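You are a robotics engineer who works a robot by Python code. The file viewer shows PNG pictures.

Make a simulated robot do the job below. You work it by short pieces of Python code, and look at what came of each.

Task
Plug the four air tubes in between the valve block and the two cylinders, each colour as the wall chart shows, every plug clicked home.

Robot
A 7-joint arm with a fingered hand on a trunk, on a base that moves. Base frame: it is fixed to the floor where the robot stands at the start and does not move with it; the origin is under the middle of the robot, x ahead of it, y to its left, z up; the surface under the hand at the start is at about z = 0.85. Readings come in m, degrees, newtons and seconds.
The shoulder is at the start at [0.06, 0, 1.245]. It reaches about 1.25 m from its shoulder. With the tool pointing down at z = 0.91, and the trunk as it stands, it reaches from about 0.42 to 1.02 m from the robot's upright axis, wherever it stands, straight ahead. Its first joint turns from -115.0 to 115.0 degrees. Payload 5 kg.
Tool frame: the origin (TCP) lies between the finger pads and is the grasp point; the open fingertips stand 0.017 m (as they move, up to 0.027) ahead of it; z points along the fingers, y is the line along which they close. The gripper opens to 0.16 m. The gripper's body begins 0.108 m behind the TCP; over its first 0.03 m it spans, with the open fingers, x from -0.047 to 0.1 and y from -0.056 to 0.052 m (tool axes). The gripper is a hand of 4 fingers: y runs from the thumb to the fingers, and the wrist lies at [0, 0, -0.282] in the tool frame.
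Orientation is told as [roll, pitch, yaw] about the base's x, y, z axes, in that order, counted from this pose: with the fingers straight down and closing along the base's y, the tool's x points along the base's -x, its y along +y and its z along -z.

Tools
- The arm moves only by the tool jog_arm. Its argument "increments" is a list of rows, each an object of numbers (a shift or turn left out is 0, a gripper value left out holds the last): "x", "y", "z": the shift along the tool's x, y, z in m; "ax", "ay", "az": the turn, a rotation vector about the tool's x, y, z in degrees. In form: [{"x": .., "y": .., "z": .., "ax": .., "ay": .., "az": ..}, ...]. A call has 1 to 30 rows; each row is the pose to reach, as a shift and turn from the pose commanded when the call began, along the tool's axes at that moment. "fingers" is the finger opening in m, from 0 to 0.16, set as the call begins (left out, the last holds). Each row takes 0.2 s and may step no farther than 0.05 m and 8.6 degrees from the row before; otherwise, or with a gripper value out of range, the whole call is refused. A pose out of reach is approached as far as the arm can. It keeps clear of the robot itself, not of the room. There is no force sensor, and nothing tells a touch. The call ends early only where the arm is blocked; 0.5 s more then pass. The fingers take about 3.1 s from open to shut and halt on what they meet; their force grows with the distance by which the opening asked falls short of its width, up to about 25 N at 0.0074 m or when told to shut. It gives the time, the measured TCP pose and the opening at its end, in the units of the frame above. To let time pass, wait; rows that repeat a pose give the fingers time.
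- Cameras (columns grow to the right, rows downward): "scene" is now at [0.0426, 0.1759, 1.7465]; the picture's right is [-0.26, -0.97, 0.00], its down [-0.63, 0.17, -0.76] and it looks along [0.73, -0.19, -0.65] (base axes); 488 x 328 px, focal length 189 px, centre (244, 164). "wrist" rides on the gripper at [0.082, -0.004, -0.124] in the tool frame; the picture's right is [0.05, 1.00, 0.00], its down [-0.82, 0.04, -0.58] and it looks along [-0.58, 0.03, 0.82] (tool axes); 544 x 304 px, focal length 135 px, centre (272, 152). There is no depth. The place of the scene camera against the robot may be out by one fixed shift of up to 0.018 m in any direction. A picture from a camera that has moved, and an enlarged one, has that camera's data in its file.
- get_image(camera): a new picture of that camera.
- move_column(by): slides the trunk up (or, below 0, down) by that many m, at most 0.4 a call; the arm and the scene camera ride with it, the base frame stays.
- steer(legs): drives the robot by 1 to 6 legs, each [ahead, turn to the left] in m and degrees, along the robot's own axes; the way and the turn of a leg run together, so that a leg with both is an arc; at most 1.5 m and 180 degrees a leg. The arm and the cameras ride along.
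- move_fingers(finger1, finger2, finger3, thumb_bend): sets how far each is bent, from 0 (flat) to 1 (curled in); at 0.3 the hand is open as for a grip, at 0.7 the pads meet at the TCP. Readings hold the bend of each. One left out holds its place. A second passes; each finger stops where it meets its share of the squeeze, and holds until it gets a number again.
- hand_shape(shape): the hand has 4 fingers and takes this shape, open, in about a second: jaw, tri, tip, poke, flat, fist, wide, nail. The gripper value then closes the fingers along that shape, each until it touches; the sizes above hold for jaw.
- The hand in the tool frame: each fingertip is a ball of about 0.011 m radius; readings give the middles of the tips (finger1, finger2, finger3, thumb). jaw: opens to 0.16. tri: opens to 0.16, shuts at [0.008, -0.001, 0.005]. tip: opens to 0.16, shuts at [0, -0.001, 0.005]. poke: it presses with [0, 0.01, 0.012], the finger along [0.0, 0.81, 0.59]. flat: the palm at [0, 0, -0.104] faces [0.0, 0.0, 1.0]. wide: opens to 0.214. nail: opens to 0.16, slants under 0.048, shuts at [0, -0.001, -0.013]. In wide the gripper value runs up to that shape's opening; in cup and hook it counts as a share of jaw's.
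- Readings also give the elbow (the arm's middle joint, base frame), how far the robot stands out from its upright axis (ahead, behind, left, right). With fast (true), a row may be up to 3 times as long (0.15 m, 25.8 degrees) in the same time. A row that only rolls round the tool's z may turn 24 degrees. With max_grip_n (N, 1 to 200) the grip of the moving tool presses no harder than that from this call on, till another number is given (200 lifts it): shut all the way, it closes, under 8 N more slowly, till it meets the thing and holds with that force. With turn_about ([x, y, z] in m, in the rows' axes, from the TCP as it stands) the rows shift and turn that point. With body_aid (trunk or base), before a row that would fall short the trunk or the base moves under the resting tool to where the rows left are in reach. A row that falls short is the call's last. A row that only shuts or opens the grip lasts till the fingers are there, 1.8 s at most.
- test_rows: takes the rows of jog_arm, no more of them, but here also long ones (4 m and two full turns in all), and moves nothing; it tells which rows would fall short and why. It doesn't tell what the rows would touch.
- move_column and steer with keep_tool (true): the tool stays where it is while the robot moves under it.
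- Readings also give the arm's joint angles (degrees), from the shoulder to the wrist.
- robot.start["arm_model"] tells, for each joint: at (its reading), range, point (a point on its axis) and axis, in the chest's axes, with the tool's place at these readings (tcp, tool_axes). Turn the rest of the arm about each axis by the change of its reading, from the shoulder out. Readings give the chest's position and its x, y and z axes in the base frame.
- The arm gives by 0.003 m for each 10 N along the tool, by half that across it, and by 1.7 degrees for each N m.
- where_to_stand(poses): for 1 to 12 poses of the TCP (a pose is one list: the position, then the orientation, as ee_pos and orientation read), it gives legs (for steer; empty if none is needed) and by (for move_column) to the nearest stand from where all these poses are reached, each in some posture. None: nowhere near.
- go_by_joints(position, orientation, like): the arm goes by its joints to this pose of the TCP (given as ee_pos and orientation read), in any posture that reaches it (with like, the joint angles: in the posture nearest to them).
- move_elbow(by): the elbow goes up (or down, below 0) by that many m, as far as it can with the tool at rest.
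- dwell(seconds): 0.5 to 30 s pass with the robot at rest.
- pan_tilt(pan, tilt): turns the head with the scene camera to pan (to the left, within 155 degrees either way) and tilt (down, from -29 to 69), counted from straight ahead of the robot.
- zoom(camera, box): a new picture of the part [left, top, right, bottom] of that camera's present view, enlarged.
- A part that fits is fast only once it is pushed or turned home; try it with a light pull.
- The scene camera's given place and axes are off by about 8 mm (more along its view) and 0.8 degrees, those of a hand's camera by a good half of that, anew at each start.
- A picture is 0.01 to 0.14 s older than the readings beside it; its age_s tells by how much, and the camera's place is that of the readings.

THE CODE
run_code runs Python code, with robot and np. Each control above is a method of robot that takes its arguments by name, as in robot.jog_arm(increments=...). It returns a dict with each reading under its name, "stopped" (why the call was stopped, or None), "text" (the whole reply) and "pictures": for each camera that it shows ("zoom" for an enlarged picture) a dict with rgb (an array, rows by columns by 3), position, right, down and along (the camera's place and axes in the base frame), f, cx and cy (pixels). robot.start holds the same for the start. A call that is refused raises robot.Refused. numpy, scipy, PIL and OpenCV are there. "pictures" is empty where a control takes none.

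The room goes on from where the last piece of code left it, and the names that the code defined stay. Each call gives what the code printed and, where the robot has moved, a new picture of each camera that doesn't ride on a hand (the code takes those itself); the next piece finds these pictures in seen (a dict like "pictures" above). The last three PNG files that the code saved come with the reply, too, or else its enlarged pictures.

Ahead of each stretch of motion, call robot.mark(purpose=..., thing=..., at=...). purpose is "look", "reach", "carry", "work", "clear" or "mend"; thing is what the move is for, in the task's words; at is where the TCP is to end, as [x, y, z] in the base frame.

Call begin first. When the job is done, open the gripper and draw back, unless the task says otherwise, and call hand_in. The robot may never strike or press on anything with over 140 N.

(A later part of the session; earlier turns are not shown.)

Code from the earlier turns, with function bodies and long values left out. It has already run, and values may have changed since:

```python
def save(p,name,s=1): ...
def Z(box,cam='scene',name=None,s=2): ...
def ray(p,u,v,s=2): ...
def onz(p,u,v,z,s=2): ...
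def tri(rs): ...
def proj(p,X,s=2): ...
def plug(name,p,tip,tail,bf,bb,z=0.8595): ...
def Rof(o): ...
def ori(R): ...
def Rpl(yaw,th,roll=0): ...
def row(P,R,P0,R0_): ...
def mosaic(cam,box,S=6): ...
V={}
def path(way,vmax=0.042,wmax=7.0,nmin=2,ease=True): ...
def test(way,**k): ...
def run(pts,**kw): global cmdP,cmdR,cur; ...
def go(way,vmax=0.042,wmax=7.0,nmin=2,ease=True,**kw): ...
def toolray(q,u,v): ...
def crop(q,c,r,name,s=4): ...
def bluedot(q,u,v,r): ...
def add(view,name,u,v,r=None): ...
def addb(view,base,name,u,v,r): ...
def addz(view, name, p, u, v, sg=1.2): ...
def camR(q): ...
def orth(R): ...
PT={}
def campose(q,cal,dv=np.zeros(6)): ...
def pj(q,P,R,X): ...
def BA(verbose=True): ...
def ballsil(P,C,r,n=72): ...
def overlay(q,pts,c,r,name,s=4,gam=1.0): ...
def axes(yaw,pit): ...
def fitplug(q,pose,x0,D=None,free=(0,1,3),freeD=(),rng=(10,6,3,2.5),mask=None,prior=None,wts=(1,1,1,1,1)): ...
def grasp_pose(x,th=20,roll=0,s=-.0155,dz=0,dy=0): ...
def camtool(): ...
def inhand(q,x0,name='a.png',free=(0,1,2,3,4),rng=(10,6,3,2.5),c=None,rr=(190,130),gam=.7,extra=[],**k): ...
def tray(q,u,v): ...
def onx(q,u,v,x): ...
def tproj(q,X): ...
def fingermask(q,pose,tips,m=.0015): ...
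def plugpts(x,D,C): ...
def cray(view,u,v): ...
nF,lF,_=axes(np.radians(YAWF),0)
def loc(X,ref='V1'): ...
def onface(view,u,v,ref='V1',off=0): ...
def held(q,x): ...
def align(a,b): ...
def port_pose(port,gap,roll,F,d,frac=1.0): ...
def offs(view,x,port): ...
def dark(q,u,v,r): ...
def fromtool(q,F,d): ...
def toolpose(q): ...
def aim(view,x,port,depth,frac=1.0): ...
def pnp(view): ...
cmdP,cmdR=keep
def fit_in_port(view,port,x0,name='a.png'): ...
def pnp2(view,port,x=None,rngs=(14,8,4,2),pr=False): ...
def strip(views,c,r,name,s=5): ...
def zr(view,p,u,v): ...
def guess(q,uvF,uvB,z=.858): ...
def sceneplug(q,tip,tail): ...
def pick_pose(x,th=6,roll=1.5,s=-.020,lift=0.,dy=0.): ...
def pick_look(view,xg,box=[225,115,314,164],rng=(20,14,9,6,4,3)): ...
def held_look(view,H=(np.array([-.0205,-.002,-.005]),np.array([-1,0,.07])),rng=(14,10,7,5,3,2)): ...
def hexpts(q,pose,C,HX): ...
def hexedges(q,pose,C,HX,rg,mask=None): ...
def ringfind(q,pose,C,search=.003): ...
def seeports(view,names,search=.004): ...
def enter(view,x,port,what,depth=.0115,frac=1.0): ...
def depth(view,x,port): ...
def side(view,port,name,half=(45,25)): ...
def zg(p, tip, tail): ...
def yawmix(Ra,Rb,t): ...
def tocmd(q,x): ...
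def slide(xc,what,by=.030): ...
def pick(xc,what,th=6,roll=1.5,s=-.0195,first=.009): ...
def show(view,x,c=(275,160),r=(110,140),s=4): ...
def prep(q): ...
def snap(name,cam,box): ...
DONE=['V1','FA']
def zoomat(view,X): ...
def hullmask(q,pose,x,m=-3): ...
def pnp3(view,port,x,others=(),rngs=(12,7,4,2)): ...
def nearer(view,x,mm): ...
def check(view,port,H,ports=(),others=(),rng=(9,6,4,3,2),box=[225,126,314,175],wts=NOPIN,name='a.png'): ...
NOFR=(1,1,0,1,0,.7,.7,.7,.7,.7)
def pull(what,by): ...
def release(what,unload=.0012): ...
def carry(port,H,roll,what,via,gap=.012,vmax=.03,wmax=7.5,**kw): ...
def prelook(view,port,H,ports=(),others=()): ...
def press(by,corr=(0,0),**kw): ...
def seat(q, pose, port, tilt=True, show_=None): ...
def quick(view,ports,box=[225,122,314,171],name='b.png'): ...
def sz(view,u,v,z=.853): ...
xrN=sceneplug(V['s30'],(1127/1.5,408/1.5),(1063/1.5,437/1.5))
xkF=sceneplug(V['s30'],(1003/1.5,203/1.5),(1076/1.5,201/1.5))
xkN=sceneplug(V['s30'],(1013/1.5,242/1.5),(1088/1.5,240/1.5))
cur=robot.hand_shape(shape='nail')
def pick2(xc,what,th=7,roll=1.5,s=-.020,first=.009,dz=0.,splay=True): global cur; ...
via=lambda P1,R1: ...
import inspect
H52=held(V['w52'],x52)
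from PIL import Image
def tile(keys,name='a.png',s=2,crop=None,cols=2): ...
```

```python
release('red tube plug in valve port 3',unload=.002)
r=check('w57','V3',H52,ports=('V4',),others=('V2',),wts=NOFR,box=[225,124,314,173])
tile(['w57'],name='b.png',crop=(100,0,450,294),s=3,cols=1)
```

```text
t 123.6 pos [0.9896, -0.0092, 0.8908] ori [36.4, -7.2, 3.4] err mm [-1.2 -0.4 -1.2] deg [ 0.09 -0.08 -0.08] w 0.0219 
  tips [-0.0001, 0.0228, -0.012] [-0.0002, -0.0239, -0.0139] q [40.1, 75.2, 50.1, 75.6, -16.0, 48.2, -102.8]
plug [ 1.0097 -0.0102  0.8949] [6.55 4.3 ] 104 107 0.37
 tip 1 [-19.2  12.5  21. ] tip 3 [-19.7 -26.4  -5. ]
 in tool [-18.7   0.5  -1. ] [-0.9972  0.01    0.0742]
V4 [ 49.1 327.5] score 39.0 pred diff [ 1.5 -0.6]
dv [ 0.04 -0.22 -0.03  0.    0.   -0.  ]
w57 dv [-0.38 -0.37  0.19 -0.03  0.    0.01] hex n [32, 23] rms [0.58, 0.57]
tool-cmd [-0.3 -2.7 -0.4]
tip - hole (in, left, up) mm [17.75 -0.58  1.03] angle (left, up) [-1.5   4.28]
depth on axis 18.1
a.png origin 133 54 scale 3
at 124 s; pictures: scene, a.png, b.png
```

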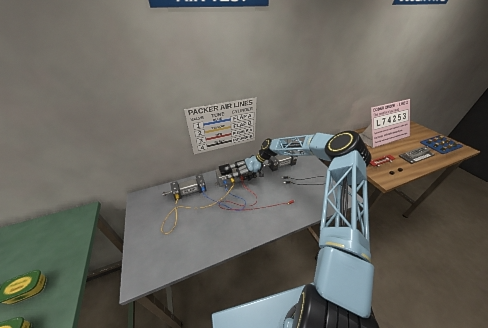

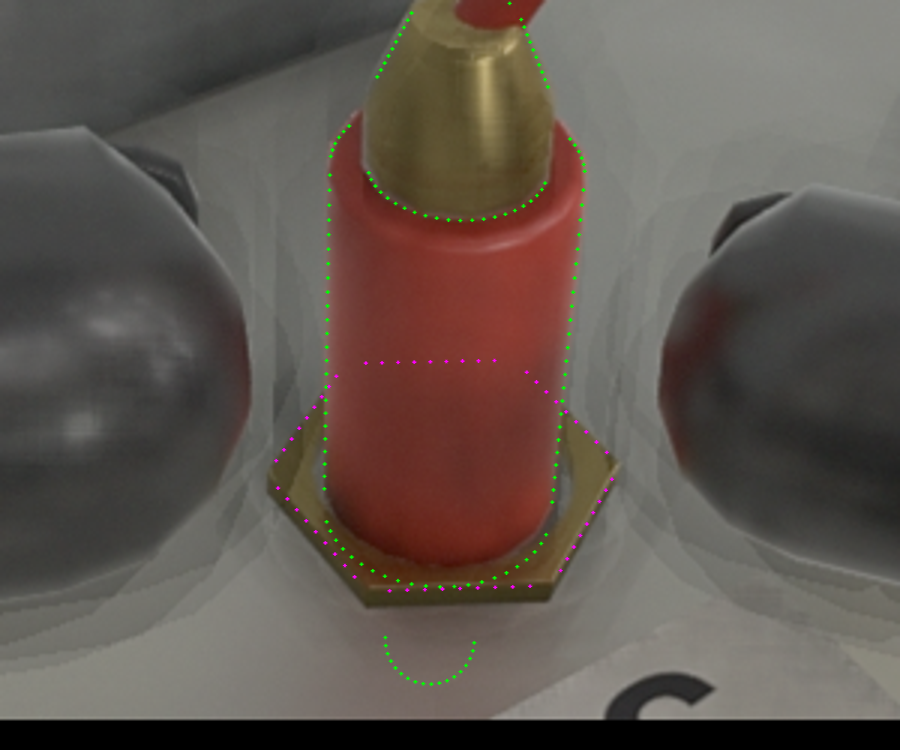

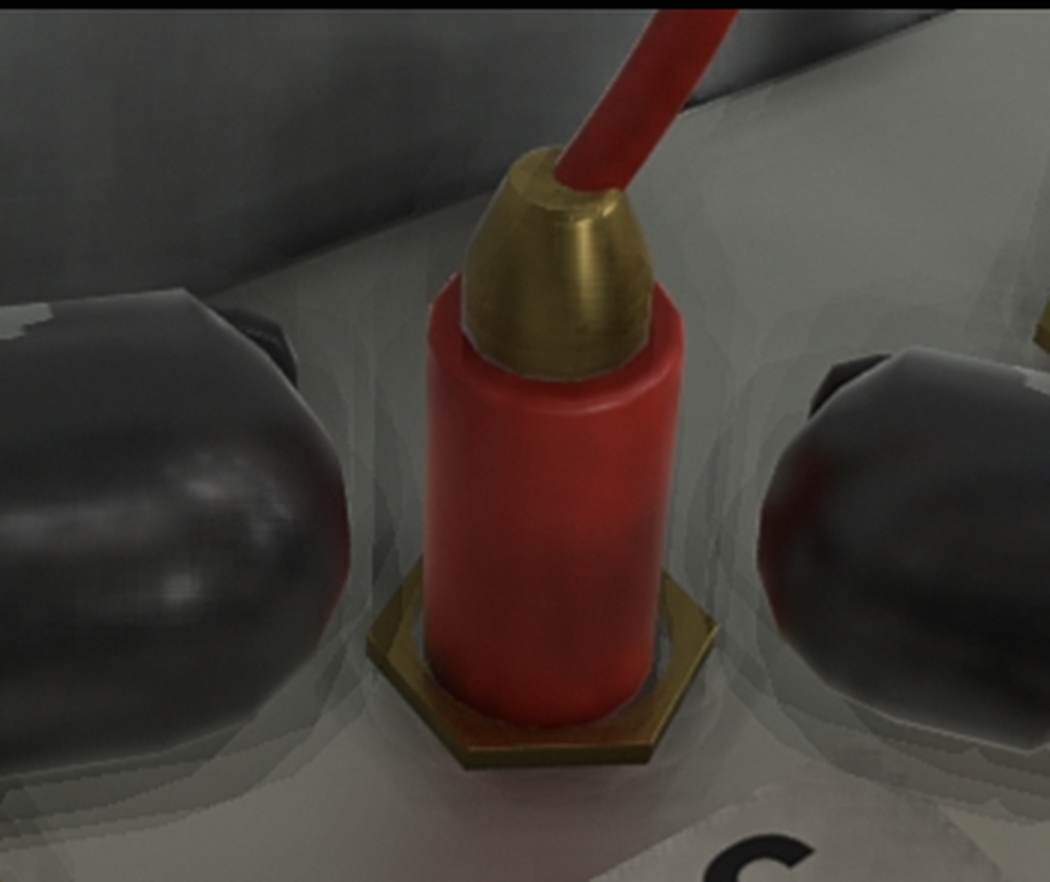

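```python
DONE.append('V3')
q=snap('s58','scene',[272,160,332,200]); save(q,'a.png',3)
q2=snap('s58b','scene',[200,140,340,234]); save(q2,'b.png',2)
print(xkF,xkN,xrN)
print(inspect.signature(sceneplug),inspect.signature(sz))
print(cur.keys())
```

```text
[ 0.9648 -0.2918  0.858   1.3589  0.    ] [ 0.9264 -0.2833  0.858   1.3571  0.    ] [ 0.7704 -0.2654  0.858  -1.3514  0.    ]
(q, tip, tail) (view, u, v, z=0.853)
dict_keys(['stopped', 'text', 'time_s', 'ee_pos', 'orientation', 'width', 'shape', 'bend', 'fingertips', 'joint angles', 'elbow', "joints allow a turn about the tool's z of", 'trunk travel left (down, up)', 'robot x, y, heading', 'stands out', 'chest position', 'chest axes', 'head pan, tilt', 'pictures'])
at 124 s; pictures: a.png, b.png
```

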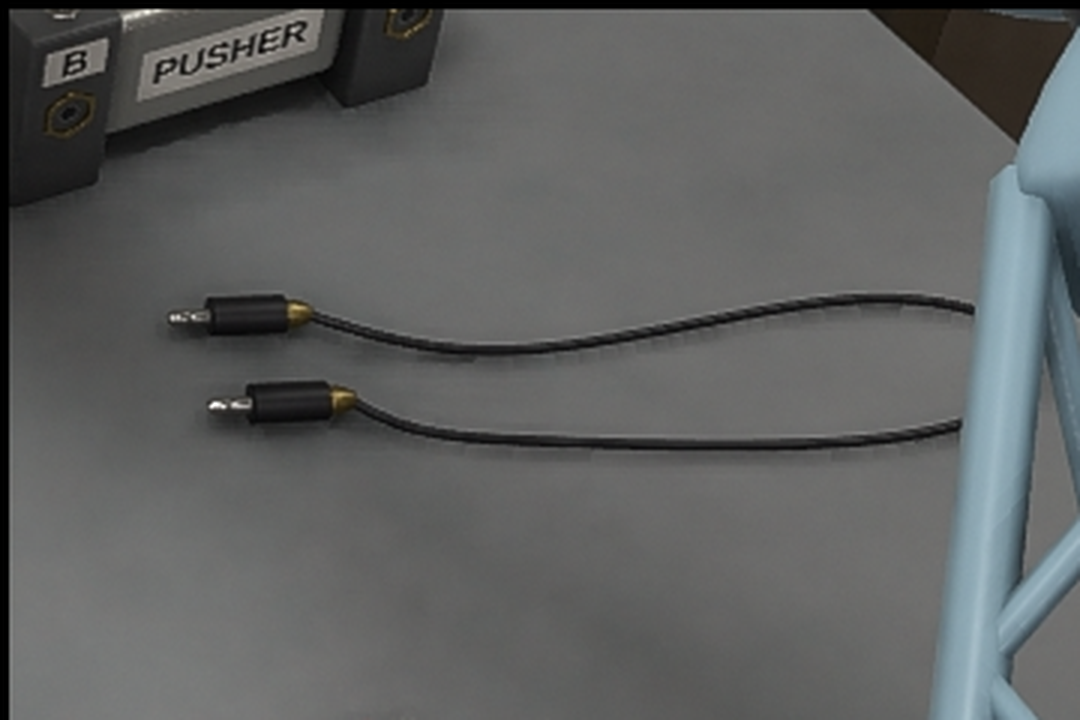

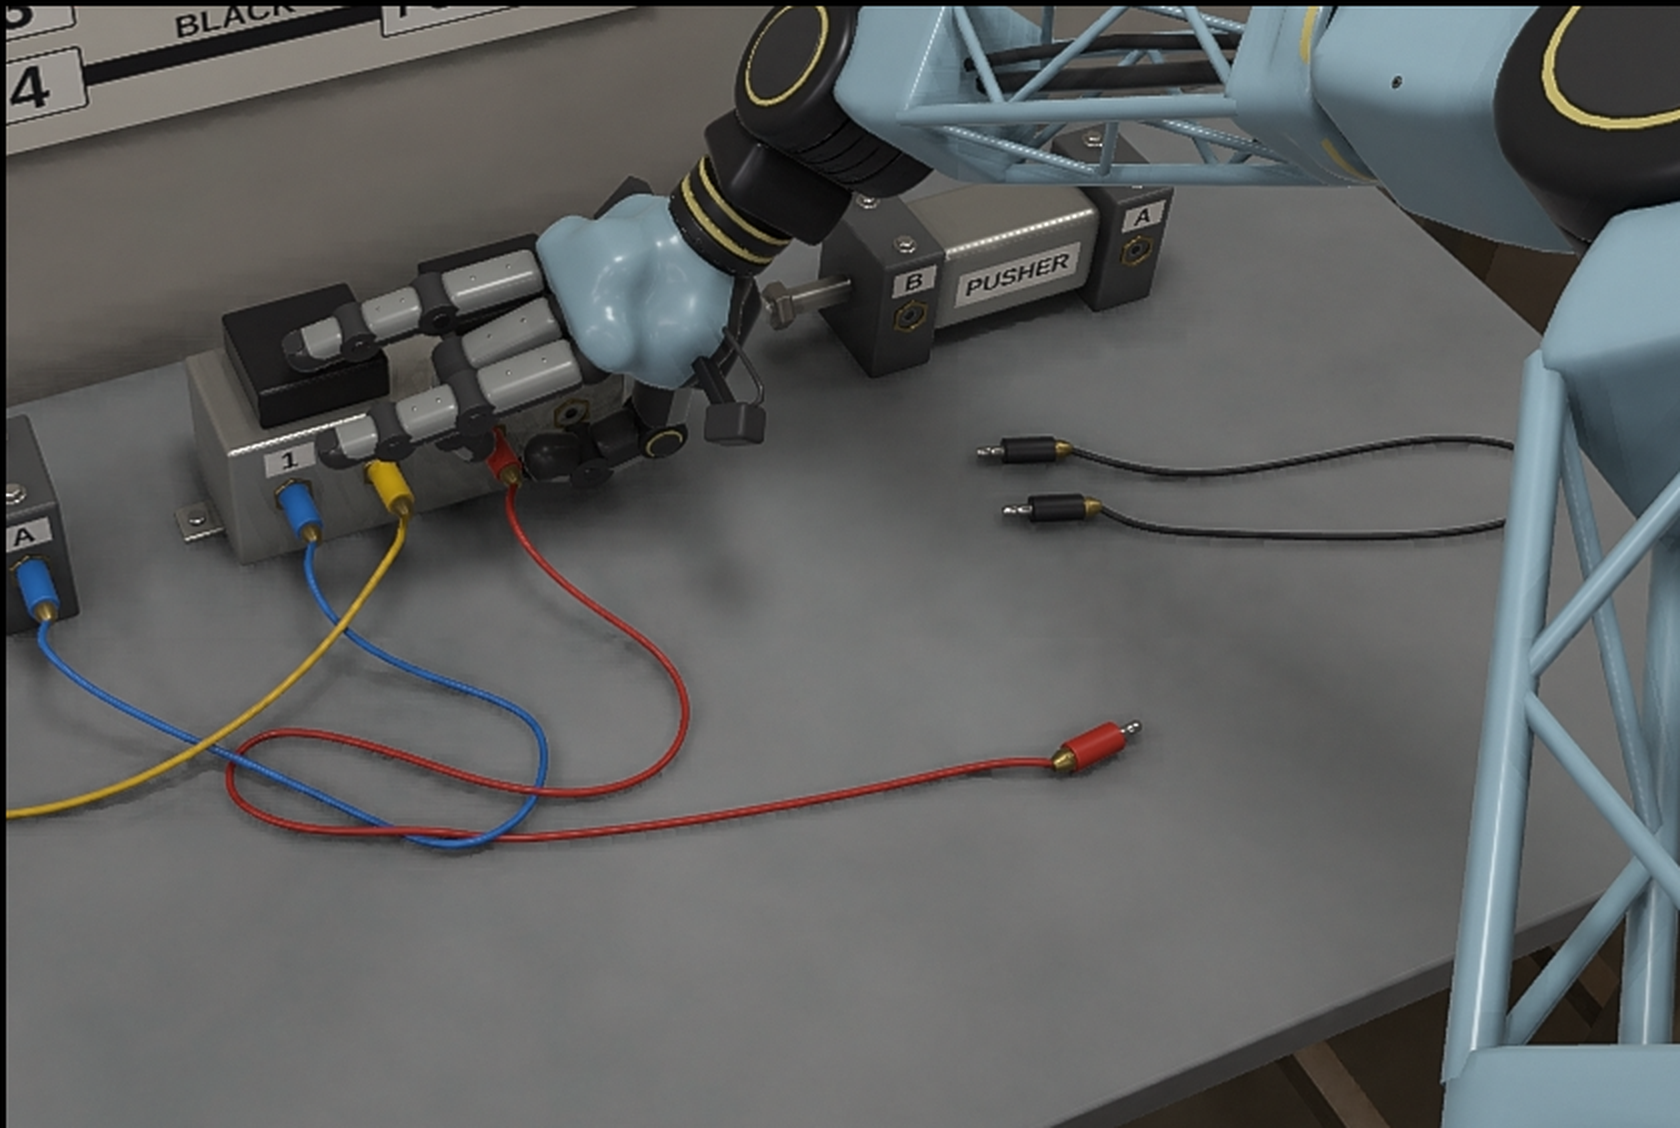

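```python
def px(u,v,s): return ((u+.5)/s-.5,(v+.5)/s-.5)
xkF2=sceneplug(V['s58'],px(167,317,3),px(313,313,3))
xkN2=sceneplug(V['s58'],px(206,406,3),px(356,398,3))
xrN2=sceneplug(V['s58b'],px(1141,724,2),px(1052,764,2))
for a in (xkF2,xkN2,xrN2): print(np.round(a[:3],4),np.degrees(a[3]))
print({k:np.round(v,4) for k,v in PT.items()})
print(cur['text'])
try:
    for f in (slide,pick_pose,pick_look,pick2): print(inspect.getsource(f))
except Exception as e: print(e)
import dis
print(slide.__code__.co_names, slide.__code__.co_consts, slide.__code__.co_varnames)
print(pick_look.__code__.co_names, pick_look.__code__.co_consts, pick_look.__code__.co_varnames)
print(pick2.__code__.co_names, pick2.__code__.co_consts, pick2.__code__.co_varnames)
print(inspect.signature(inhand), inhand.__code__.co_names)
```

```text
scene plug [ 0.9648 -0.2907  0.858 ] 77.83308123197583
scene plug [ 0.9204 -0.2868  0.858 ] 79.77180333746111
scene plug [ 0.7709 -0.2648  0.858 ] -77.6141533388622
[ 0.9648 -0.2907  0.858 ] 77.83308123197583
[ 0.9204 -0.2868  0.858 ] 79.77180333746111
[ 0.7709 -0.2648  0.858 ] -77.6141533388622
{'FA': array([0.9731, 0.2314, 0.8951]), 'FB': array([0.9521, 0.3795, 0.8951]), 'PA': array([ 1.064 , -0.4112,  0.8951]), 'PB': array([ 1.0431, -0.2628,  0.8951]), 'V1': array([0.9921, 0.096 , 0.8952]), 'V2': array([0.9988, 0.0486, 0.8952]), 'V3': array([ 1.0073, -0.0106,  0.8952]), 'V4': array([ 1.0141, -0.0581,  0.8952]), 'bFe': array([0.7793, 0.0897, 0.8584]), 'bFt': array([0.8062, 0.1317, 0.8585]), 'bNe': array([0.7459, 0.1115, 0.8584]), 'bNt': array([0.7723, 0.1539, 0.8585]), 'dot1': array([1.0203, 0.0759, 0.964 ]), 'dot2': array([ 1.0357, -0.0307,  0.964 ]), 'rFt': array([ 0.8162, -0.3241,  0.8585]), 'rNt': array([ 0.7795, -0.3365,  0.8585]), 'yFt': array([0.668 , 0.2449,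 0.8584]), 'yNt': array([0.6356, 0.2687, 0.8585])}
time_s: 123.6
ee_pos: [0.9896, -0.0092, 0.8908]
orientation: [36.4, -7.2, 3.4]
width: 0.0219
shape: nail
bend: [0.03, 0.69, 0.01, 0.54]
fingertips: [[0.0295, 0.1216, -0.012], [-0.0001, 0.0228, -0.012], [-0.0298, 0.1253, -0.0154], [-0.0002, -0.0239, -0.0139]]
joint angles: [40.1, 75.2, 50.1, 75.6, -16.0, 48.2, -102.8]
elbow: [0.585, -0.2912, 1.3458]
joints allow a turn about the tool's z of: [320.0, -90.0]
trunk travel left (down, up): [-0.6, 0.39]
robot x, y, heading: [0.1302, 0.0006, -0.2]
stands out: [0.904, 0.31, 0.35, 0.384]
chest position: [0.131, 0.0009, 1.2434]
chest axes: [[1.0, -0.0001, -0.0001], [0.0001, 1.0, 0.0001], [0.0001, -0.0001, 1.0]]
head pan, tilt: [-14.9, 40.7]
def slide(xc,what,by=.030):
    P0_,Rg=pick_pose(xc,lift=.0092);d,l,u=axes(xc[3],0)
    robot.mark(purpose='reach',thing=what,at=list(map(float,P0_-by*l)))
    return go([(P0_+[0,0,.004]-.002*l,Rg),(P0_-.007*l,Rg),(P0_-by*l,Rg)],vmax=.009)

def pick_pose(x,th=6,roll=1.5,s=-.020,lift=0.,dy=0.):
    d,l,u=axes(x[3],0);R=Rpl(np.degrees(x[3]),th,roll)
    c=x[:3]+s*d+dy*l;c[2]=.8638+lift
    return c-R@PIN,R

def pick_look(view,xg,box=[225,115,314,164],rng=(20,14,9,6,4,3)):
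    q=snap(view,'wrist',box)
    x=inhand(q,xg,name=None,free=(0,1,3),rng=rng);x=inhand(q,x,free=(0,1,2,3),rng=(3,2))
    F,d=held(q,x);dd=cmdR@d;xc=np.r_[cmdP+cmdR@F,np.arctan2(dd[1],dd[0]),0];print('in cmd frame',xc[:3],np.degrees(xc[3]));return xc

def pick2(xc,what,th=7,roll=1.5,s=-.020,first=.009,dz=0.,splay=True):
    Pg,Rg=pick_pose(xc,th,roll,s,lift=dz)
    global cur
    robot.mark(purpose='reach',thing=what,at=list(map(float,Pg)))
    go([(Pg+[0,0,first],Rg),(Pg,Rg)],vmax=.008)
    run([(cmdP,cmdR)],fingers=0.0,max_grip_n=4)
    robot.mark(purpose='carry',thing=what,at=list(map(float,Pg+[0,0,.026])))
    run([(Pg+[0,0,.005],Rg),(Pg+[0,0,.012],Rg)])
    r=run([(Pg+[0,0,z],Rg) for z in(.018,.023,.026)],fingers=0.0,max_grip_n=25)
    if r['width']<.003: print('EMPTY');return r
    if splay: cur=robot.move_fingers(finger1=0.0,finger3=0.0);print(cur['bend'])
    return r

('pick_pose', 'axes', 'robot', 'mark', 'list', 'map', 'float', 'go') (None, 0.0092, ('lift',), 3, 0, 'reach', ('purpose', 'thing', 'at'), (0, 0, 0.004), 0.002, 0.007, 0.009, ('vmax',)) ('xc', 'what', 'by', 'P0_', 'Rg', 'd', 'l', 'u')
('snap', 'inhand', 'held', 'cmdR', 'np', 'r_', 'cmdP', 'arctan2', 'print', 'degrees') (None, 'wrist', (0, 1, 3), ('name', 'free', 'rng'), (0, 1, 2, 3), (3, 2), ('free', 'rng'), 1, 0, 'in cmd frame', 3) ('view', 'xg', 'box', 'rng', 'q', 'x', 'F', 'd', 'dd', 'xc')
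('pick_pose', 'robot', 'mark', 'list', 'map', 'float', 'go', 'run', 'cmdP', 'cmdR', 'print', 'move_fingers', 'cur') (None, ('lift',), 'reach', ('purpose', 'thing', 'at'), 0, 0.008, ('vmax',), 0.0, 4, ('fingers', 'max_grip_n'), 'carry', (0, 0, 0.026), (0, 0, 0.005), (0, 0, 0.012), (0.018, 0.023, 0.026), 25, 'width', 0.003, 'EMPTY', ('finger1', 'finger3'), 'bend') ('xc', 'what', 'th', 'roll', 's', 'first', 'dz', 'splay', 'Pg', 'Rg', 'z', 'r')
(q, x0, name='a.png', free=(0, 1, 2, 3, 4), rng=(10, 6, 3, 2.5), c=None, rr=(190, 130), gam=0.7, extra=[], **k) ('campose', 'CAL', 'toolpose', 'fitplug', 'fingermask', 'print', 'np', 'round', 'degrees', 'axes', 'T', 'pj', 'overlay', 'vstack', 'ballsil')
at 124 s; pictures: none, as the robot has not moved
```

```python
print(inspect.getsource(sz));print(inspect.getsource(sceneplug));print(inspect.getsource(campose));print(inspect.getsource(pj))
q=snap('s58c','scene',[238,150,278,184]); save(q,'a.png',4)
Pt=np.array(cur['ee_pos']);Rt=Rof(cur['orientation'])
print(Rt, cmdR)
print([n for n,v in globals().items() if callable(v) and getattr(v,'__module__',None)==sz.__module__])
```

```text
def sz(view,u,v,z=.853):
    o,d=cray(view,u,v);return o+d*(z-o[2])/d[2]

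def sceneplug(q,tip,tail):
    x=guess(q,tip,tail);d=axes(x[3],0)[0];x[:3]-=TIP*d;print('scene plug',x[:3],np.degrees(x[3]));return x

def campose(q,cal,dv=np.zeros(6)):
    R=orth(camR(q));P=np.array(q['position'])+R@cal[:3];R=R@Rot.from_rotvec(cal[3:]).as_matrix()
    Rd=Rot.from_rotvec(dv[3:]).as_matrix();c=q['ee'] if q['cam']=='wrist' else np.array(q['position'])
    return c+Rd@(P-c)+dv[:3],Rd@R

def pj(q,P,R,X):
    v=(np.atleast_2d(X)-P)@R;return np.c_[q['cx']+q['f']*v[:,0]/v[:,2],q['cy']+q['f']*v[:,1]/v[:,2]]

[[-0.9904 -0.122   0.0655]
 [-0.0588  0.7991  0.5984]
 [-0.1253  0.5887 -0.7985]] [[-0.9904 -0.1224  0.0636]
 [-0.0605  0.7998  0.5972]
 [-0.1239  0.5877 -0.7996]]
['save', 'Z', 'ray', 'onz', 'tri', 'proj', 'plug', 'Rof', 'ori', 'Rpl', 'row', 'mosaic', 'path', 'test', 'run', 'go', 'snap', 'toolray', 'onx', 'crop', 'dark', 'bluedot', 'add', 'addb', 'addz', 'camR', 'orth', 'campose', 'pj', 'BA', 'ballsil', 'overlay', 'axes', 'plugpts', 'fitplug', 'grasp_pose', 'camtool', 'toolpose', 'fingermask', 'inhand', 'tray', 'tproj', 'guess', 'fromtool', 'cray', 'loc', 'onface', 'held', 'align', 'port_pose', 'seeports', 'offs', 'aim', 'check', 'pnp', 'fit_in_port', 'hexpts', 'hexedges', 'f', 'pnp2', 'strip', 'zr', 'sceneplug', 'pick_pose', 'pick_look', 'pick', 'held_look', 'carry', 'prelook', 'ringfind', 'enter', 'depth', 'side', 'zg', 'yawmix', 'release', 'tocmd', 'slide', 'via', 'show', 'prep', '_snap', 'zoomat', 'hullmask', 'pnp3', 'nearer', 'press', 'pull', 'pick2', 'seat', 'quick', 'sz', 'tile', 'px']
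at 124 s; pictures: a.png
```

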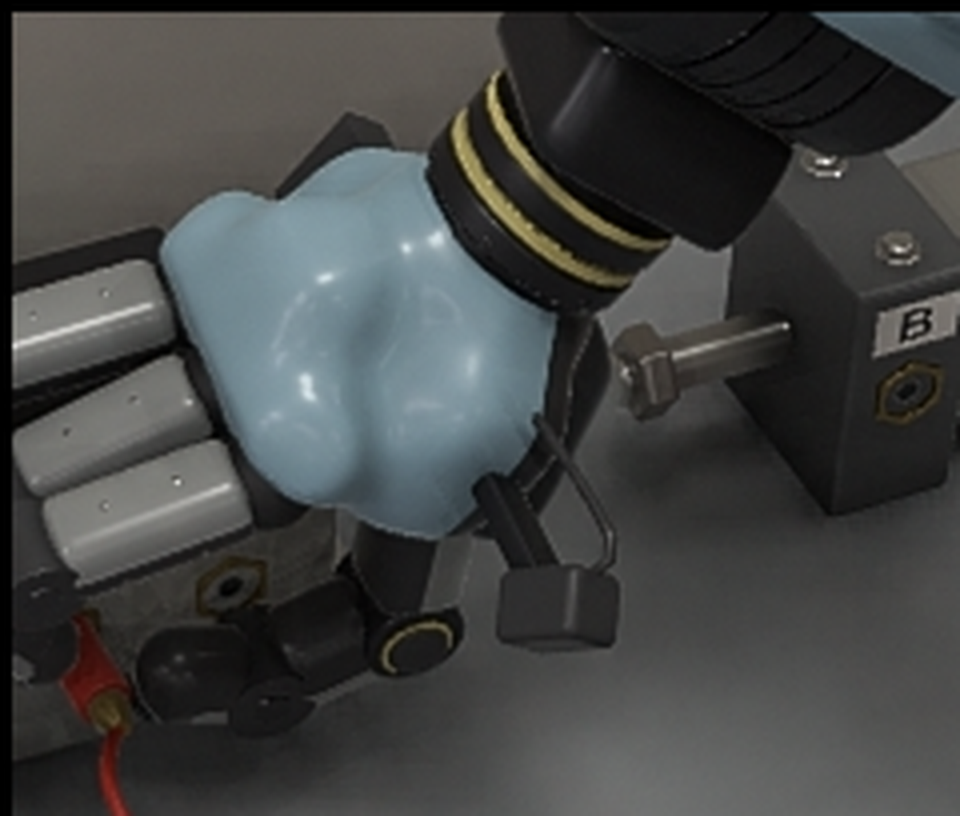

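```python
def ontool(view,u,v,xt):
    o,d=cray(view,u,v);o=Rt.T@(o-Pt);d=Rt.T@d;return o+d*(xt-o[0])/d[0]
for n,(u,v),xt in (('tip',(178,678),0),('j1',(272,703),.013),('j2',(416,648),.014),('cam',(560,610),.082)):
    print(n,np.round(ontool('s58c',*px(u,v,4),xt)*1e3,1))
# pusher footprint
for n,(u,v) in (('B left front',(835,516)),('B right front',(945,483))):
    p=sz('s58c',*px(u,v,4),z=.850);print(n,np.round(p,4),np.round([(p-PT['PB'])@nF*1e3,(p-PT['PB'])@lF*1e3],1))
for n,(u,v) in (('A left front',(1095,310)),('A right front',(1145,296))):
    p=sz('s58b',*px(u,v,2),z=.850);print(n,np.round(p,4),np.round([(p-PT['PB'])@nF*1e3,(p-PT['PB'])@lF*1e3],1))
for x in (xkF2,xkN2):
    d,l,u=axes(x[3],0);c=x[:3]-.02*d;print(np.round([(c-PT['PB'])@nF*1e3,(c-PT['PB'])@lF*1e3],1),l@nF)
```

```text
tip [  0.  -23.9 -15.2]
j1 [ 13.  -43.  -26.3]
j2 [ 14.  -67.9 -58.3]
cam [  82.   -13.5 -138.2]
B left front [ 1.045  -0.2459  0.85  ] [ 4.3 16.4]
B right front [ 1.0502 -0.2817  0.85  ] [  4.4 -19.7]
A left front [ 1.0674 -0.3941  0.85  ] [   5.7 -133.4]
A right front [ 1.0716 -0.4284  0.85  ] [   5.  -167.9]
[-88.3 -35.4] -0.9382703336518138
[-131.1  -25.5] -0.9494353598255316
at 124 s; pictures: none, as the robot has not moved
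```

```python
Ph,Rh=pick_pose(xkN2,lift=.022)
p1=cmdP-.01*nF-.018*cmdR[:,2]; p2=cmdP-.05*nF+[0,0,.05]-.015*lF
way=[(p1,cmdR),(p2,Rpl(10,7,31)),(np.array([.915,-.16,.955]),Rpl(45,6,14)),(Ph+[0,.012,.04],Rpl(77,6,2.5)),(Ph,Rh)]
print(Ph)
r=test(way,vmax=.04,wmax=7.5)
```

```text
[ 0.915  -0.3047  0.8729]
14 rows every row is in reach
fingertips at the last pose, as now bent (base frame): [[0.789, -0.314, 0.884], [0.892, -0.302, 0.885], [0.797, -0.255, 0.893], [0.938, -0.311, 0.885]]
at 124 s; pictures: scene
```

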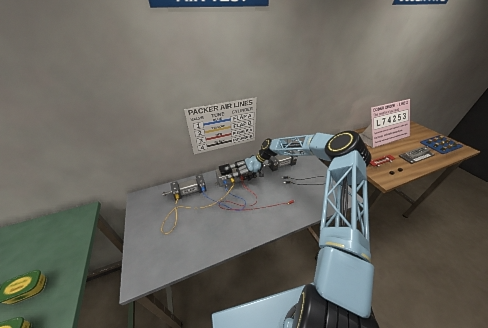

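```python
robot.mark(purpose='reach',thing='black tube plug (near end)',at=list(map(float,Ph)))
go(way,vmax=.04,wmax=7.5)
xc=pick_look('w59',xkN2)
print(cur["joints allow a turn about the tool's z of"])
```

```text
t 127.0 pos [0.914, -0.3053, 0.8718] ori [1.5, -5.8, 79.7] err mm [-1.  -0.6 -1.1] deg [-0.2   0.03  0.08] w 0.0227 
  tips [-0.0003, 0.0228, -0.0118] [-0.0002, -0.0239, -0.0139] q [51.0, 70.4, 47.1, 77.0, -48.4, 56.6, -166.1]
plug [ 0.9201 -0.2858  0.858 ] [79.41  0.  ] 118 147 0.62
 tip 1 [-20.3  23.2  27.1] tip 3 [-20.2 -23.5  27.9]
 in tool [-17.5  -1.4  16.6] [-0.9946 -0.0088  0.1031]
plug [ 0.9202 -0.285   0.857 ] [79.43  0.  ] 119 147 0.53
 tip 1 [-21.1  23.2  28.2] tip 3 [-21.1 -23.6  28.9]
 in tool [-18.3  -1.3  17.7] [-0.9946 -0.0084  0.1031]
a.png origin 84 37 scale 3
in cmd frame [ 0.9195 -0.2852  0.8572] 79.28973418051142
[360.0, -10.0]
at 127 s; pictures: scene, a.png
```

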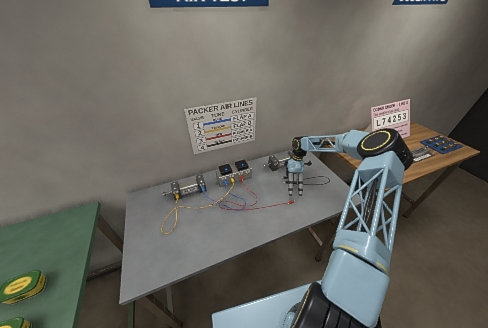

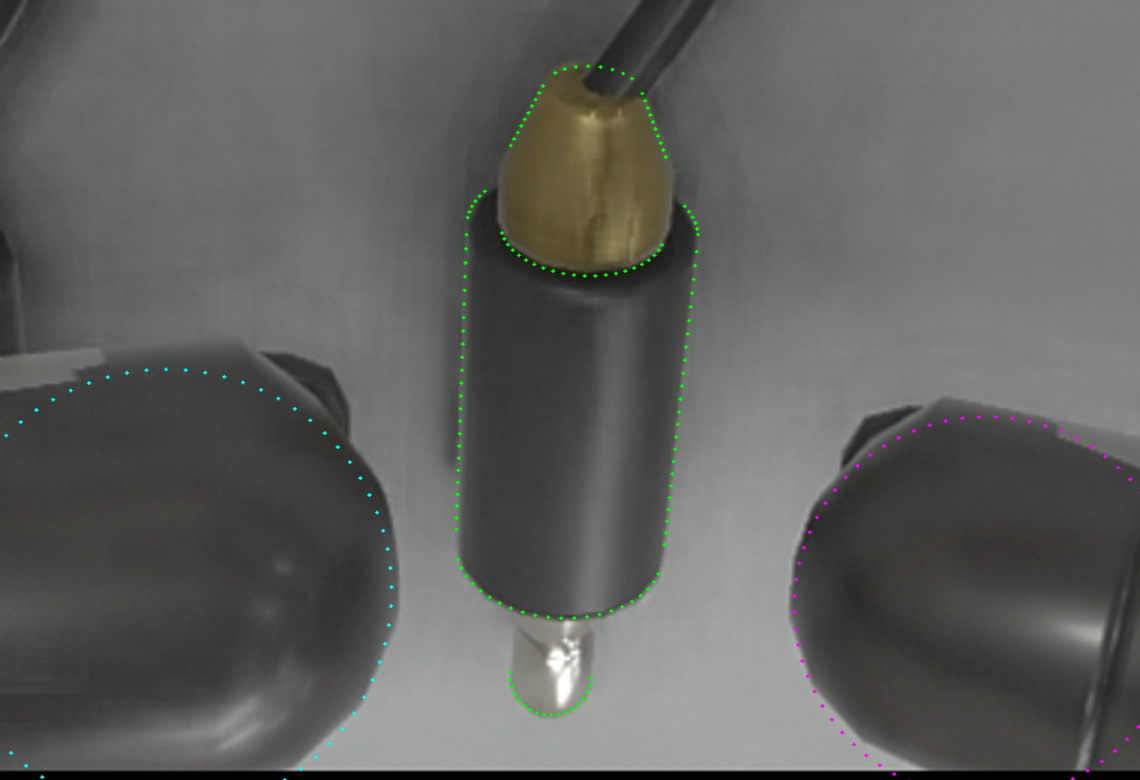

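```python
P0_,Rg=pick_pose(xc,lift=.0058);d,l,u=axes(xc[3],0)
robot.mark(purpose='reach',thing='black tube plug (near end)',at=list(map(float,P0_+.020*l)))
go([(P0_+[0,0,.005]+.002*l,Rg),(P0_+[0,0,.001]+.007*l,Rg),(P0_+.020*l,Rg)],vmax=.009)
q=snap('w60','wrist',[215,122,304,171])
x=inhand(q,fromtool(q,[-.0195,-.007,.000],[-1,.05,.105]),free=(0,1,3),name=None,rng=(20,14,9,6,4,3))
x=inhand(q,x,free=(0,1,2,3),rng=(2.5,2))
xc=tocmd(q,x)
Image.fromarray(q['full']).resize((1088,608),Image.LANCZOS).save('c.png')
```

```text
t 128.3 pos [0.8944, -0.3005, 0.855] ori [1.5, -5.8, 79.2] err mm [ 0.2 -1.1 -1.7] deg [-0.2   0.03  0.07] w 0.0227 
  tips [-0.0003, 0.0228, -0.0118] [-0.0002, -0.0239, -0.0139] q [52.5, 70.2, 46.9, 81.1, -50.3, 53.9, -163.6]
plug [ 0.9042 -0.282   0.8587] [83.37 -0.04] 94 122 0.59
 tip 1 [-18.3  30.2  10.5] tip 3 [-21.8 -16.4  11.4]
 in tool [-19.5  -6.3   0. ] [-0.9921  0.0696  0.1047]
plug [ 0.9043 -0.2809  0.8574] [83.48 -0.04] 116 122 0.5
 tip 1 [-19.3  30.2  11.7] tip 3 [-23.  -16.4  12.6]
 in tool [-20.5  -6.2   1.4] [-0.9919  0.0715  0.1047]
a.png origin 111 50 scale 3
in cmd frame [ 0.9042 -0.2804  0.8573] 83.38859011883723
at 128 s; pictures: scene, a.png, c.png
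```

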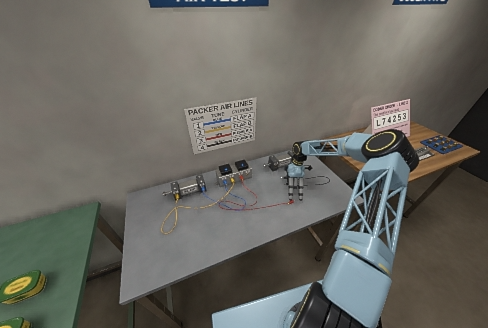

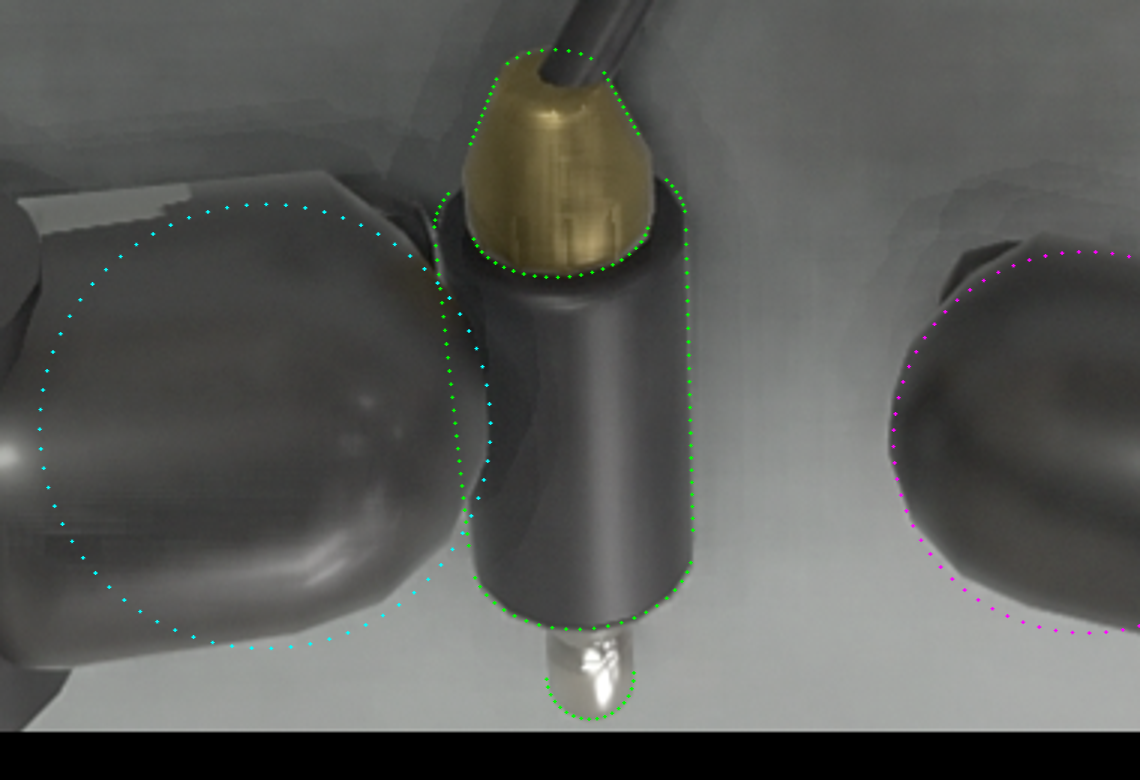

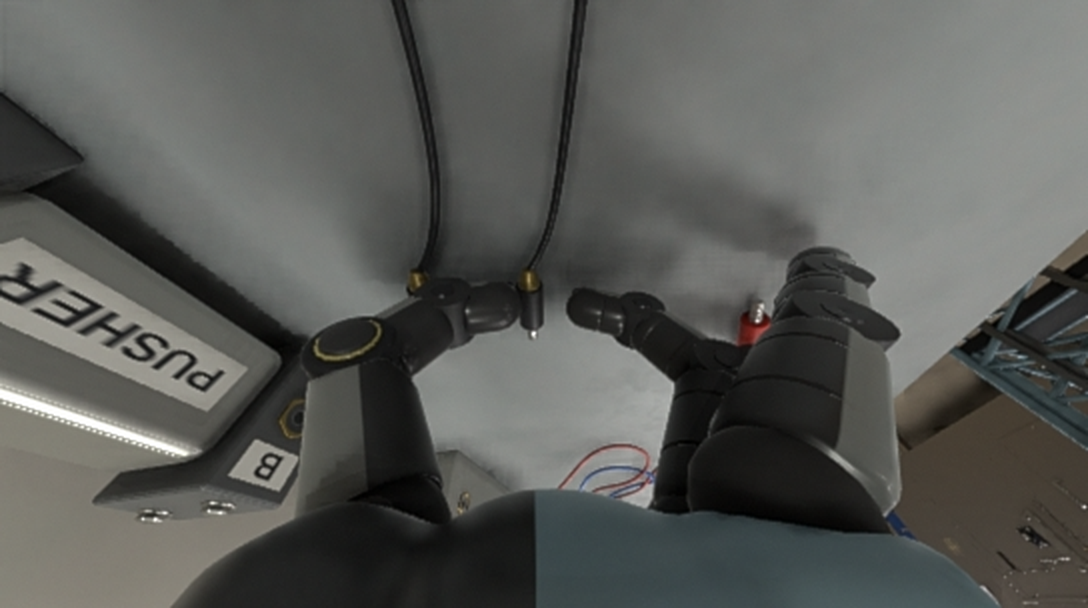

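```python
q=snap('s60','scene',[276,172,316,210]); save(q,'a.png',4)
for rl,th in ((1.5,7),(2.7,7.5)):
    Pg,Rg=pick_pose(xc,th,rl)
    for t in (cur['fingertips'][0],cur['fingertips'][2]):
        p=Pg+Rg@np.array(t);d,l,u=axes(xrN2[3],0);v=p-xrN2[:3];print(rl,th,np.round(p,4),np.round([v@d*1e3,v@l*1e3,v@u*1e3],1))
```

```text
1.5 7 [ 0.7723 -0.3151  0.8662] [49.5 -9.4  8.2]
1.5 7 [ 0.7792 -0.2566  0.8731] [-6.3  9.9 15.1]
2.7 7.5 [ 0.7724 -0.3151  0.8686] [49.5 -9.3 10.6]
2.7 7.5 [ 0.7794 -0.2566  0.876 ] [-6.2 10.1 18. ]
at 129 s; pictures: a.png
```

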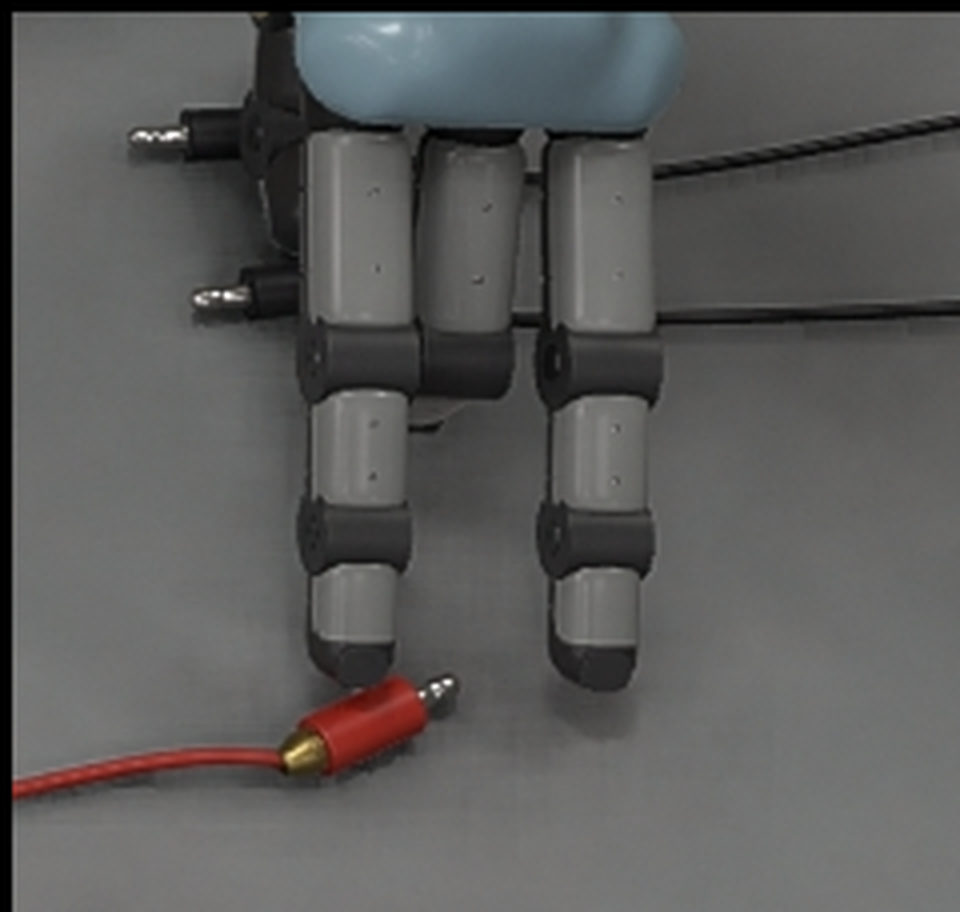

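```python
xc2=xc.copy()
r=pick2(xc2,'black tube plug (near end)',th=7.4,roll=2.5,first=.005)
H61=held_look('w61',(np.array([-.021,-.001,-.002]),np.array([-1,-.01,.1])))
print(H61)
```

```text
t 129.6 pos [0.8993, -0.2989, 0.8506] ori [2.3, -7.2, 83.1] err mm [-0.4 -0.6 -0.4] deg [-0.22 -0.19  0.01] w 0.023 
  tips [-0.0003, 0.0228, -0.0118] [-0.0002, -0.0239, -0.0139] q [52.3, 72.2, 48.0, 78.5, -49.7, 56.3, -168.9]
t 130.7 pos [0.8991, -0.2991, 0.8503] ori [2.3, -7.2, 83.1] err mm [-0.6 -0.8 -0.7] deg [-0.22 -0.19  0.01] w 0.0108 
  tips [-0.0003, 0.0152, -0.0112] [0.0004, -0.0194, -0.014] q [52.3, 72.2, 48.0, 78.5, -49.8, 56.3, -168.9]
t 131.6 pos [0.899, -0.2992, 0.8628] ori [2.3, -7.2, 83.1] err mm [-0.7 -0.9 -0.2] deg [-0.22 -0.19  0.01] w 0.0103 
  tips [-0.0003, 0.0152, -0.0112] [0.0011, -0.0182, -0.0134] q [52.5, 71.2, 48.4, 78.8, -49.3, 56.8, -168.9]
t 132.8 pos [0.8975, -0.2994, 0.8755] ori [2.8, -7.3, 83.1] err mm [-2.2 -1.1 -1.5] deg [-0.06  0.29  0.07] w 0.0062 
  tips [0.0001, 0.0126, -0.0114] [0.0002, -0.0171, -0.0134] q [52.7, 70.3, 48.8, 78.8, -48.4, 58.1, -169.2]
[0.03, 0.74, 0.03, 0.59]
plug [ 0.9038 -0.2792  0.8818] [83.51  1.63] 71 88 0.58
 tip 1 [-20.4  13.    7.8] tip 3 [-20.8 -16.8   8.4]
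 in tool [-19.6  -0.7  -2.2] [-0.995   0.0033  0.1001]
plug [ 0.9038 -0.2805  0.883 ] [83.59  1.11] 81 87 0.43
 tip 1 [-19.2  13.1   6.4] tip 3 [-19.7 -16.7   7. ]
 in tool [-18.4  -0.7  -3.5] [-0.994   0.0042  0.1092]
a.png origin 85 34 scale 3
(array([-0.0184, -0.0007, -0.0035]), array([-0.994 ,  0.0042,  0.1092]))
at 134 s; pictures: scene, a.png
```

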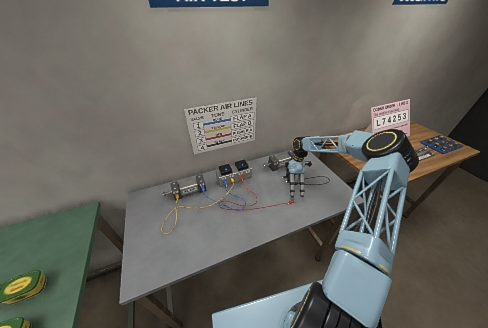

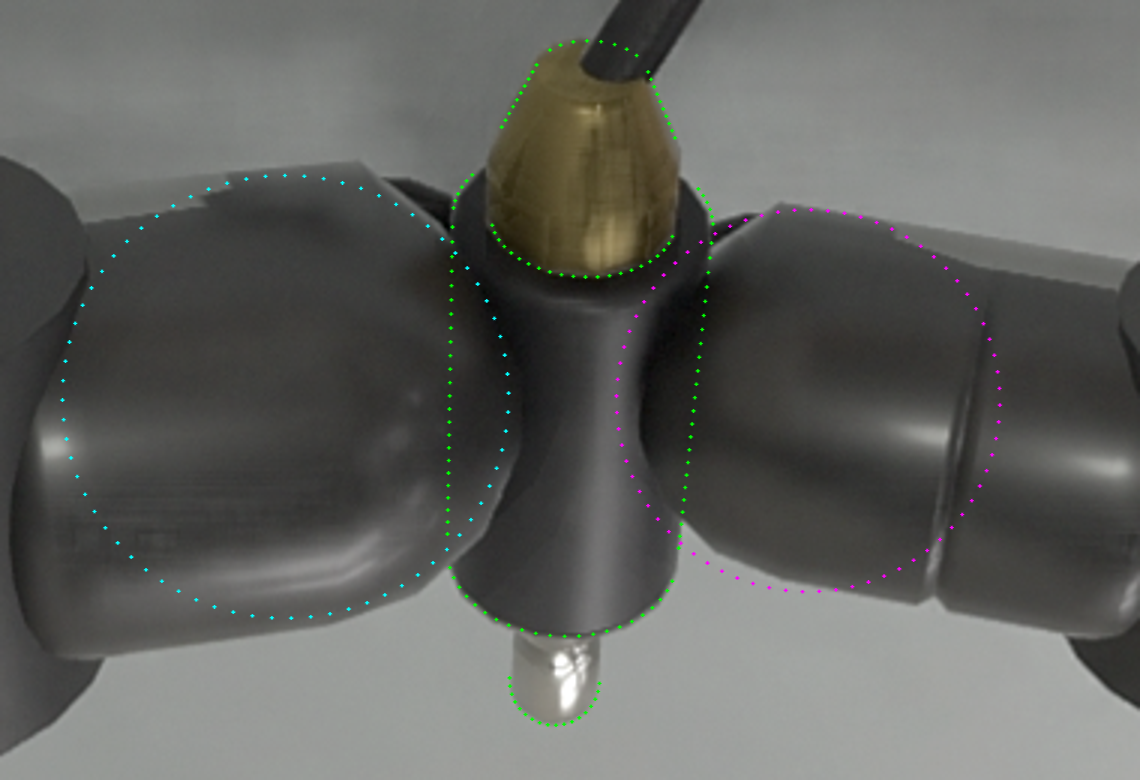

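```python
r=carry('V4',H61,36,'black tube plug to valve port 4',via=lambda P1,R1:[(cmdP+[.003,.04,.025],Rpl(70,7,7)),(P1-.055*nF-.05*lF+[0,0,.02],Rpl(27,7,26)),(P1-.024*nF-.003*lF+[0,0,.002],R1)])
if r is not None: x62=prelook('w62','V4',H61,ports=(),others=('V3','V2'))
```

```text
every row is in reach
t 136.6 pos [0.9675, -0.0593, 0.891] ori [36.0, -4.6, 4.4] err mm [-0.4 -0.9 -1.2] deg [-0.19  0.31  0.21] w 0.1303 
  tips [0.0001, 0.0126, -0.0114] [0.0002, -0.0171, -0.0134] q [42.7, 74.2, 48.3, 75.3, -14.8, 52.7, -105.3]
fingers [0.01, 0.74, 0.01, 0.59]
plug [ 0.9858 -0.0617  0.8942] [7.8  0.08] 82 86 0.45
 tip 1 [-19.7   7.   13.2] tip 3 [-20.2 -18.3  -2.6]
 in tool [-18.9  -0.7  -2.9] [-0.995   0.0045  0.0995]
V4 [266.1 294.2] score 32.4 pred diff [-2.5 -6.2]
dv [ 0.6  -0.12  1.29  0.   -0.01 -0.  ]
w62 dv [ 0.92  0.13  1.02 -0.02 -0.01  0.01] hex n [50, 2, 14] rms [0.49, 0.21, 0.21]
tool-cmd [-0.3 -2.3 -0.4]
tip - hole (in, left, up) mm [-11.73   0.32   0.01] angle (left, up) [-0.27  0.08]
a.png origin 67 0 scale 3
at 137 s; pictures: scene, a.png, c.png
```

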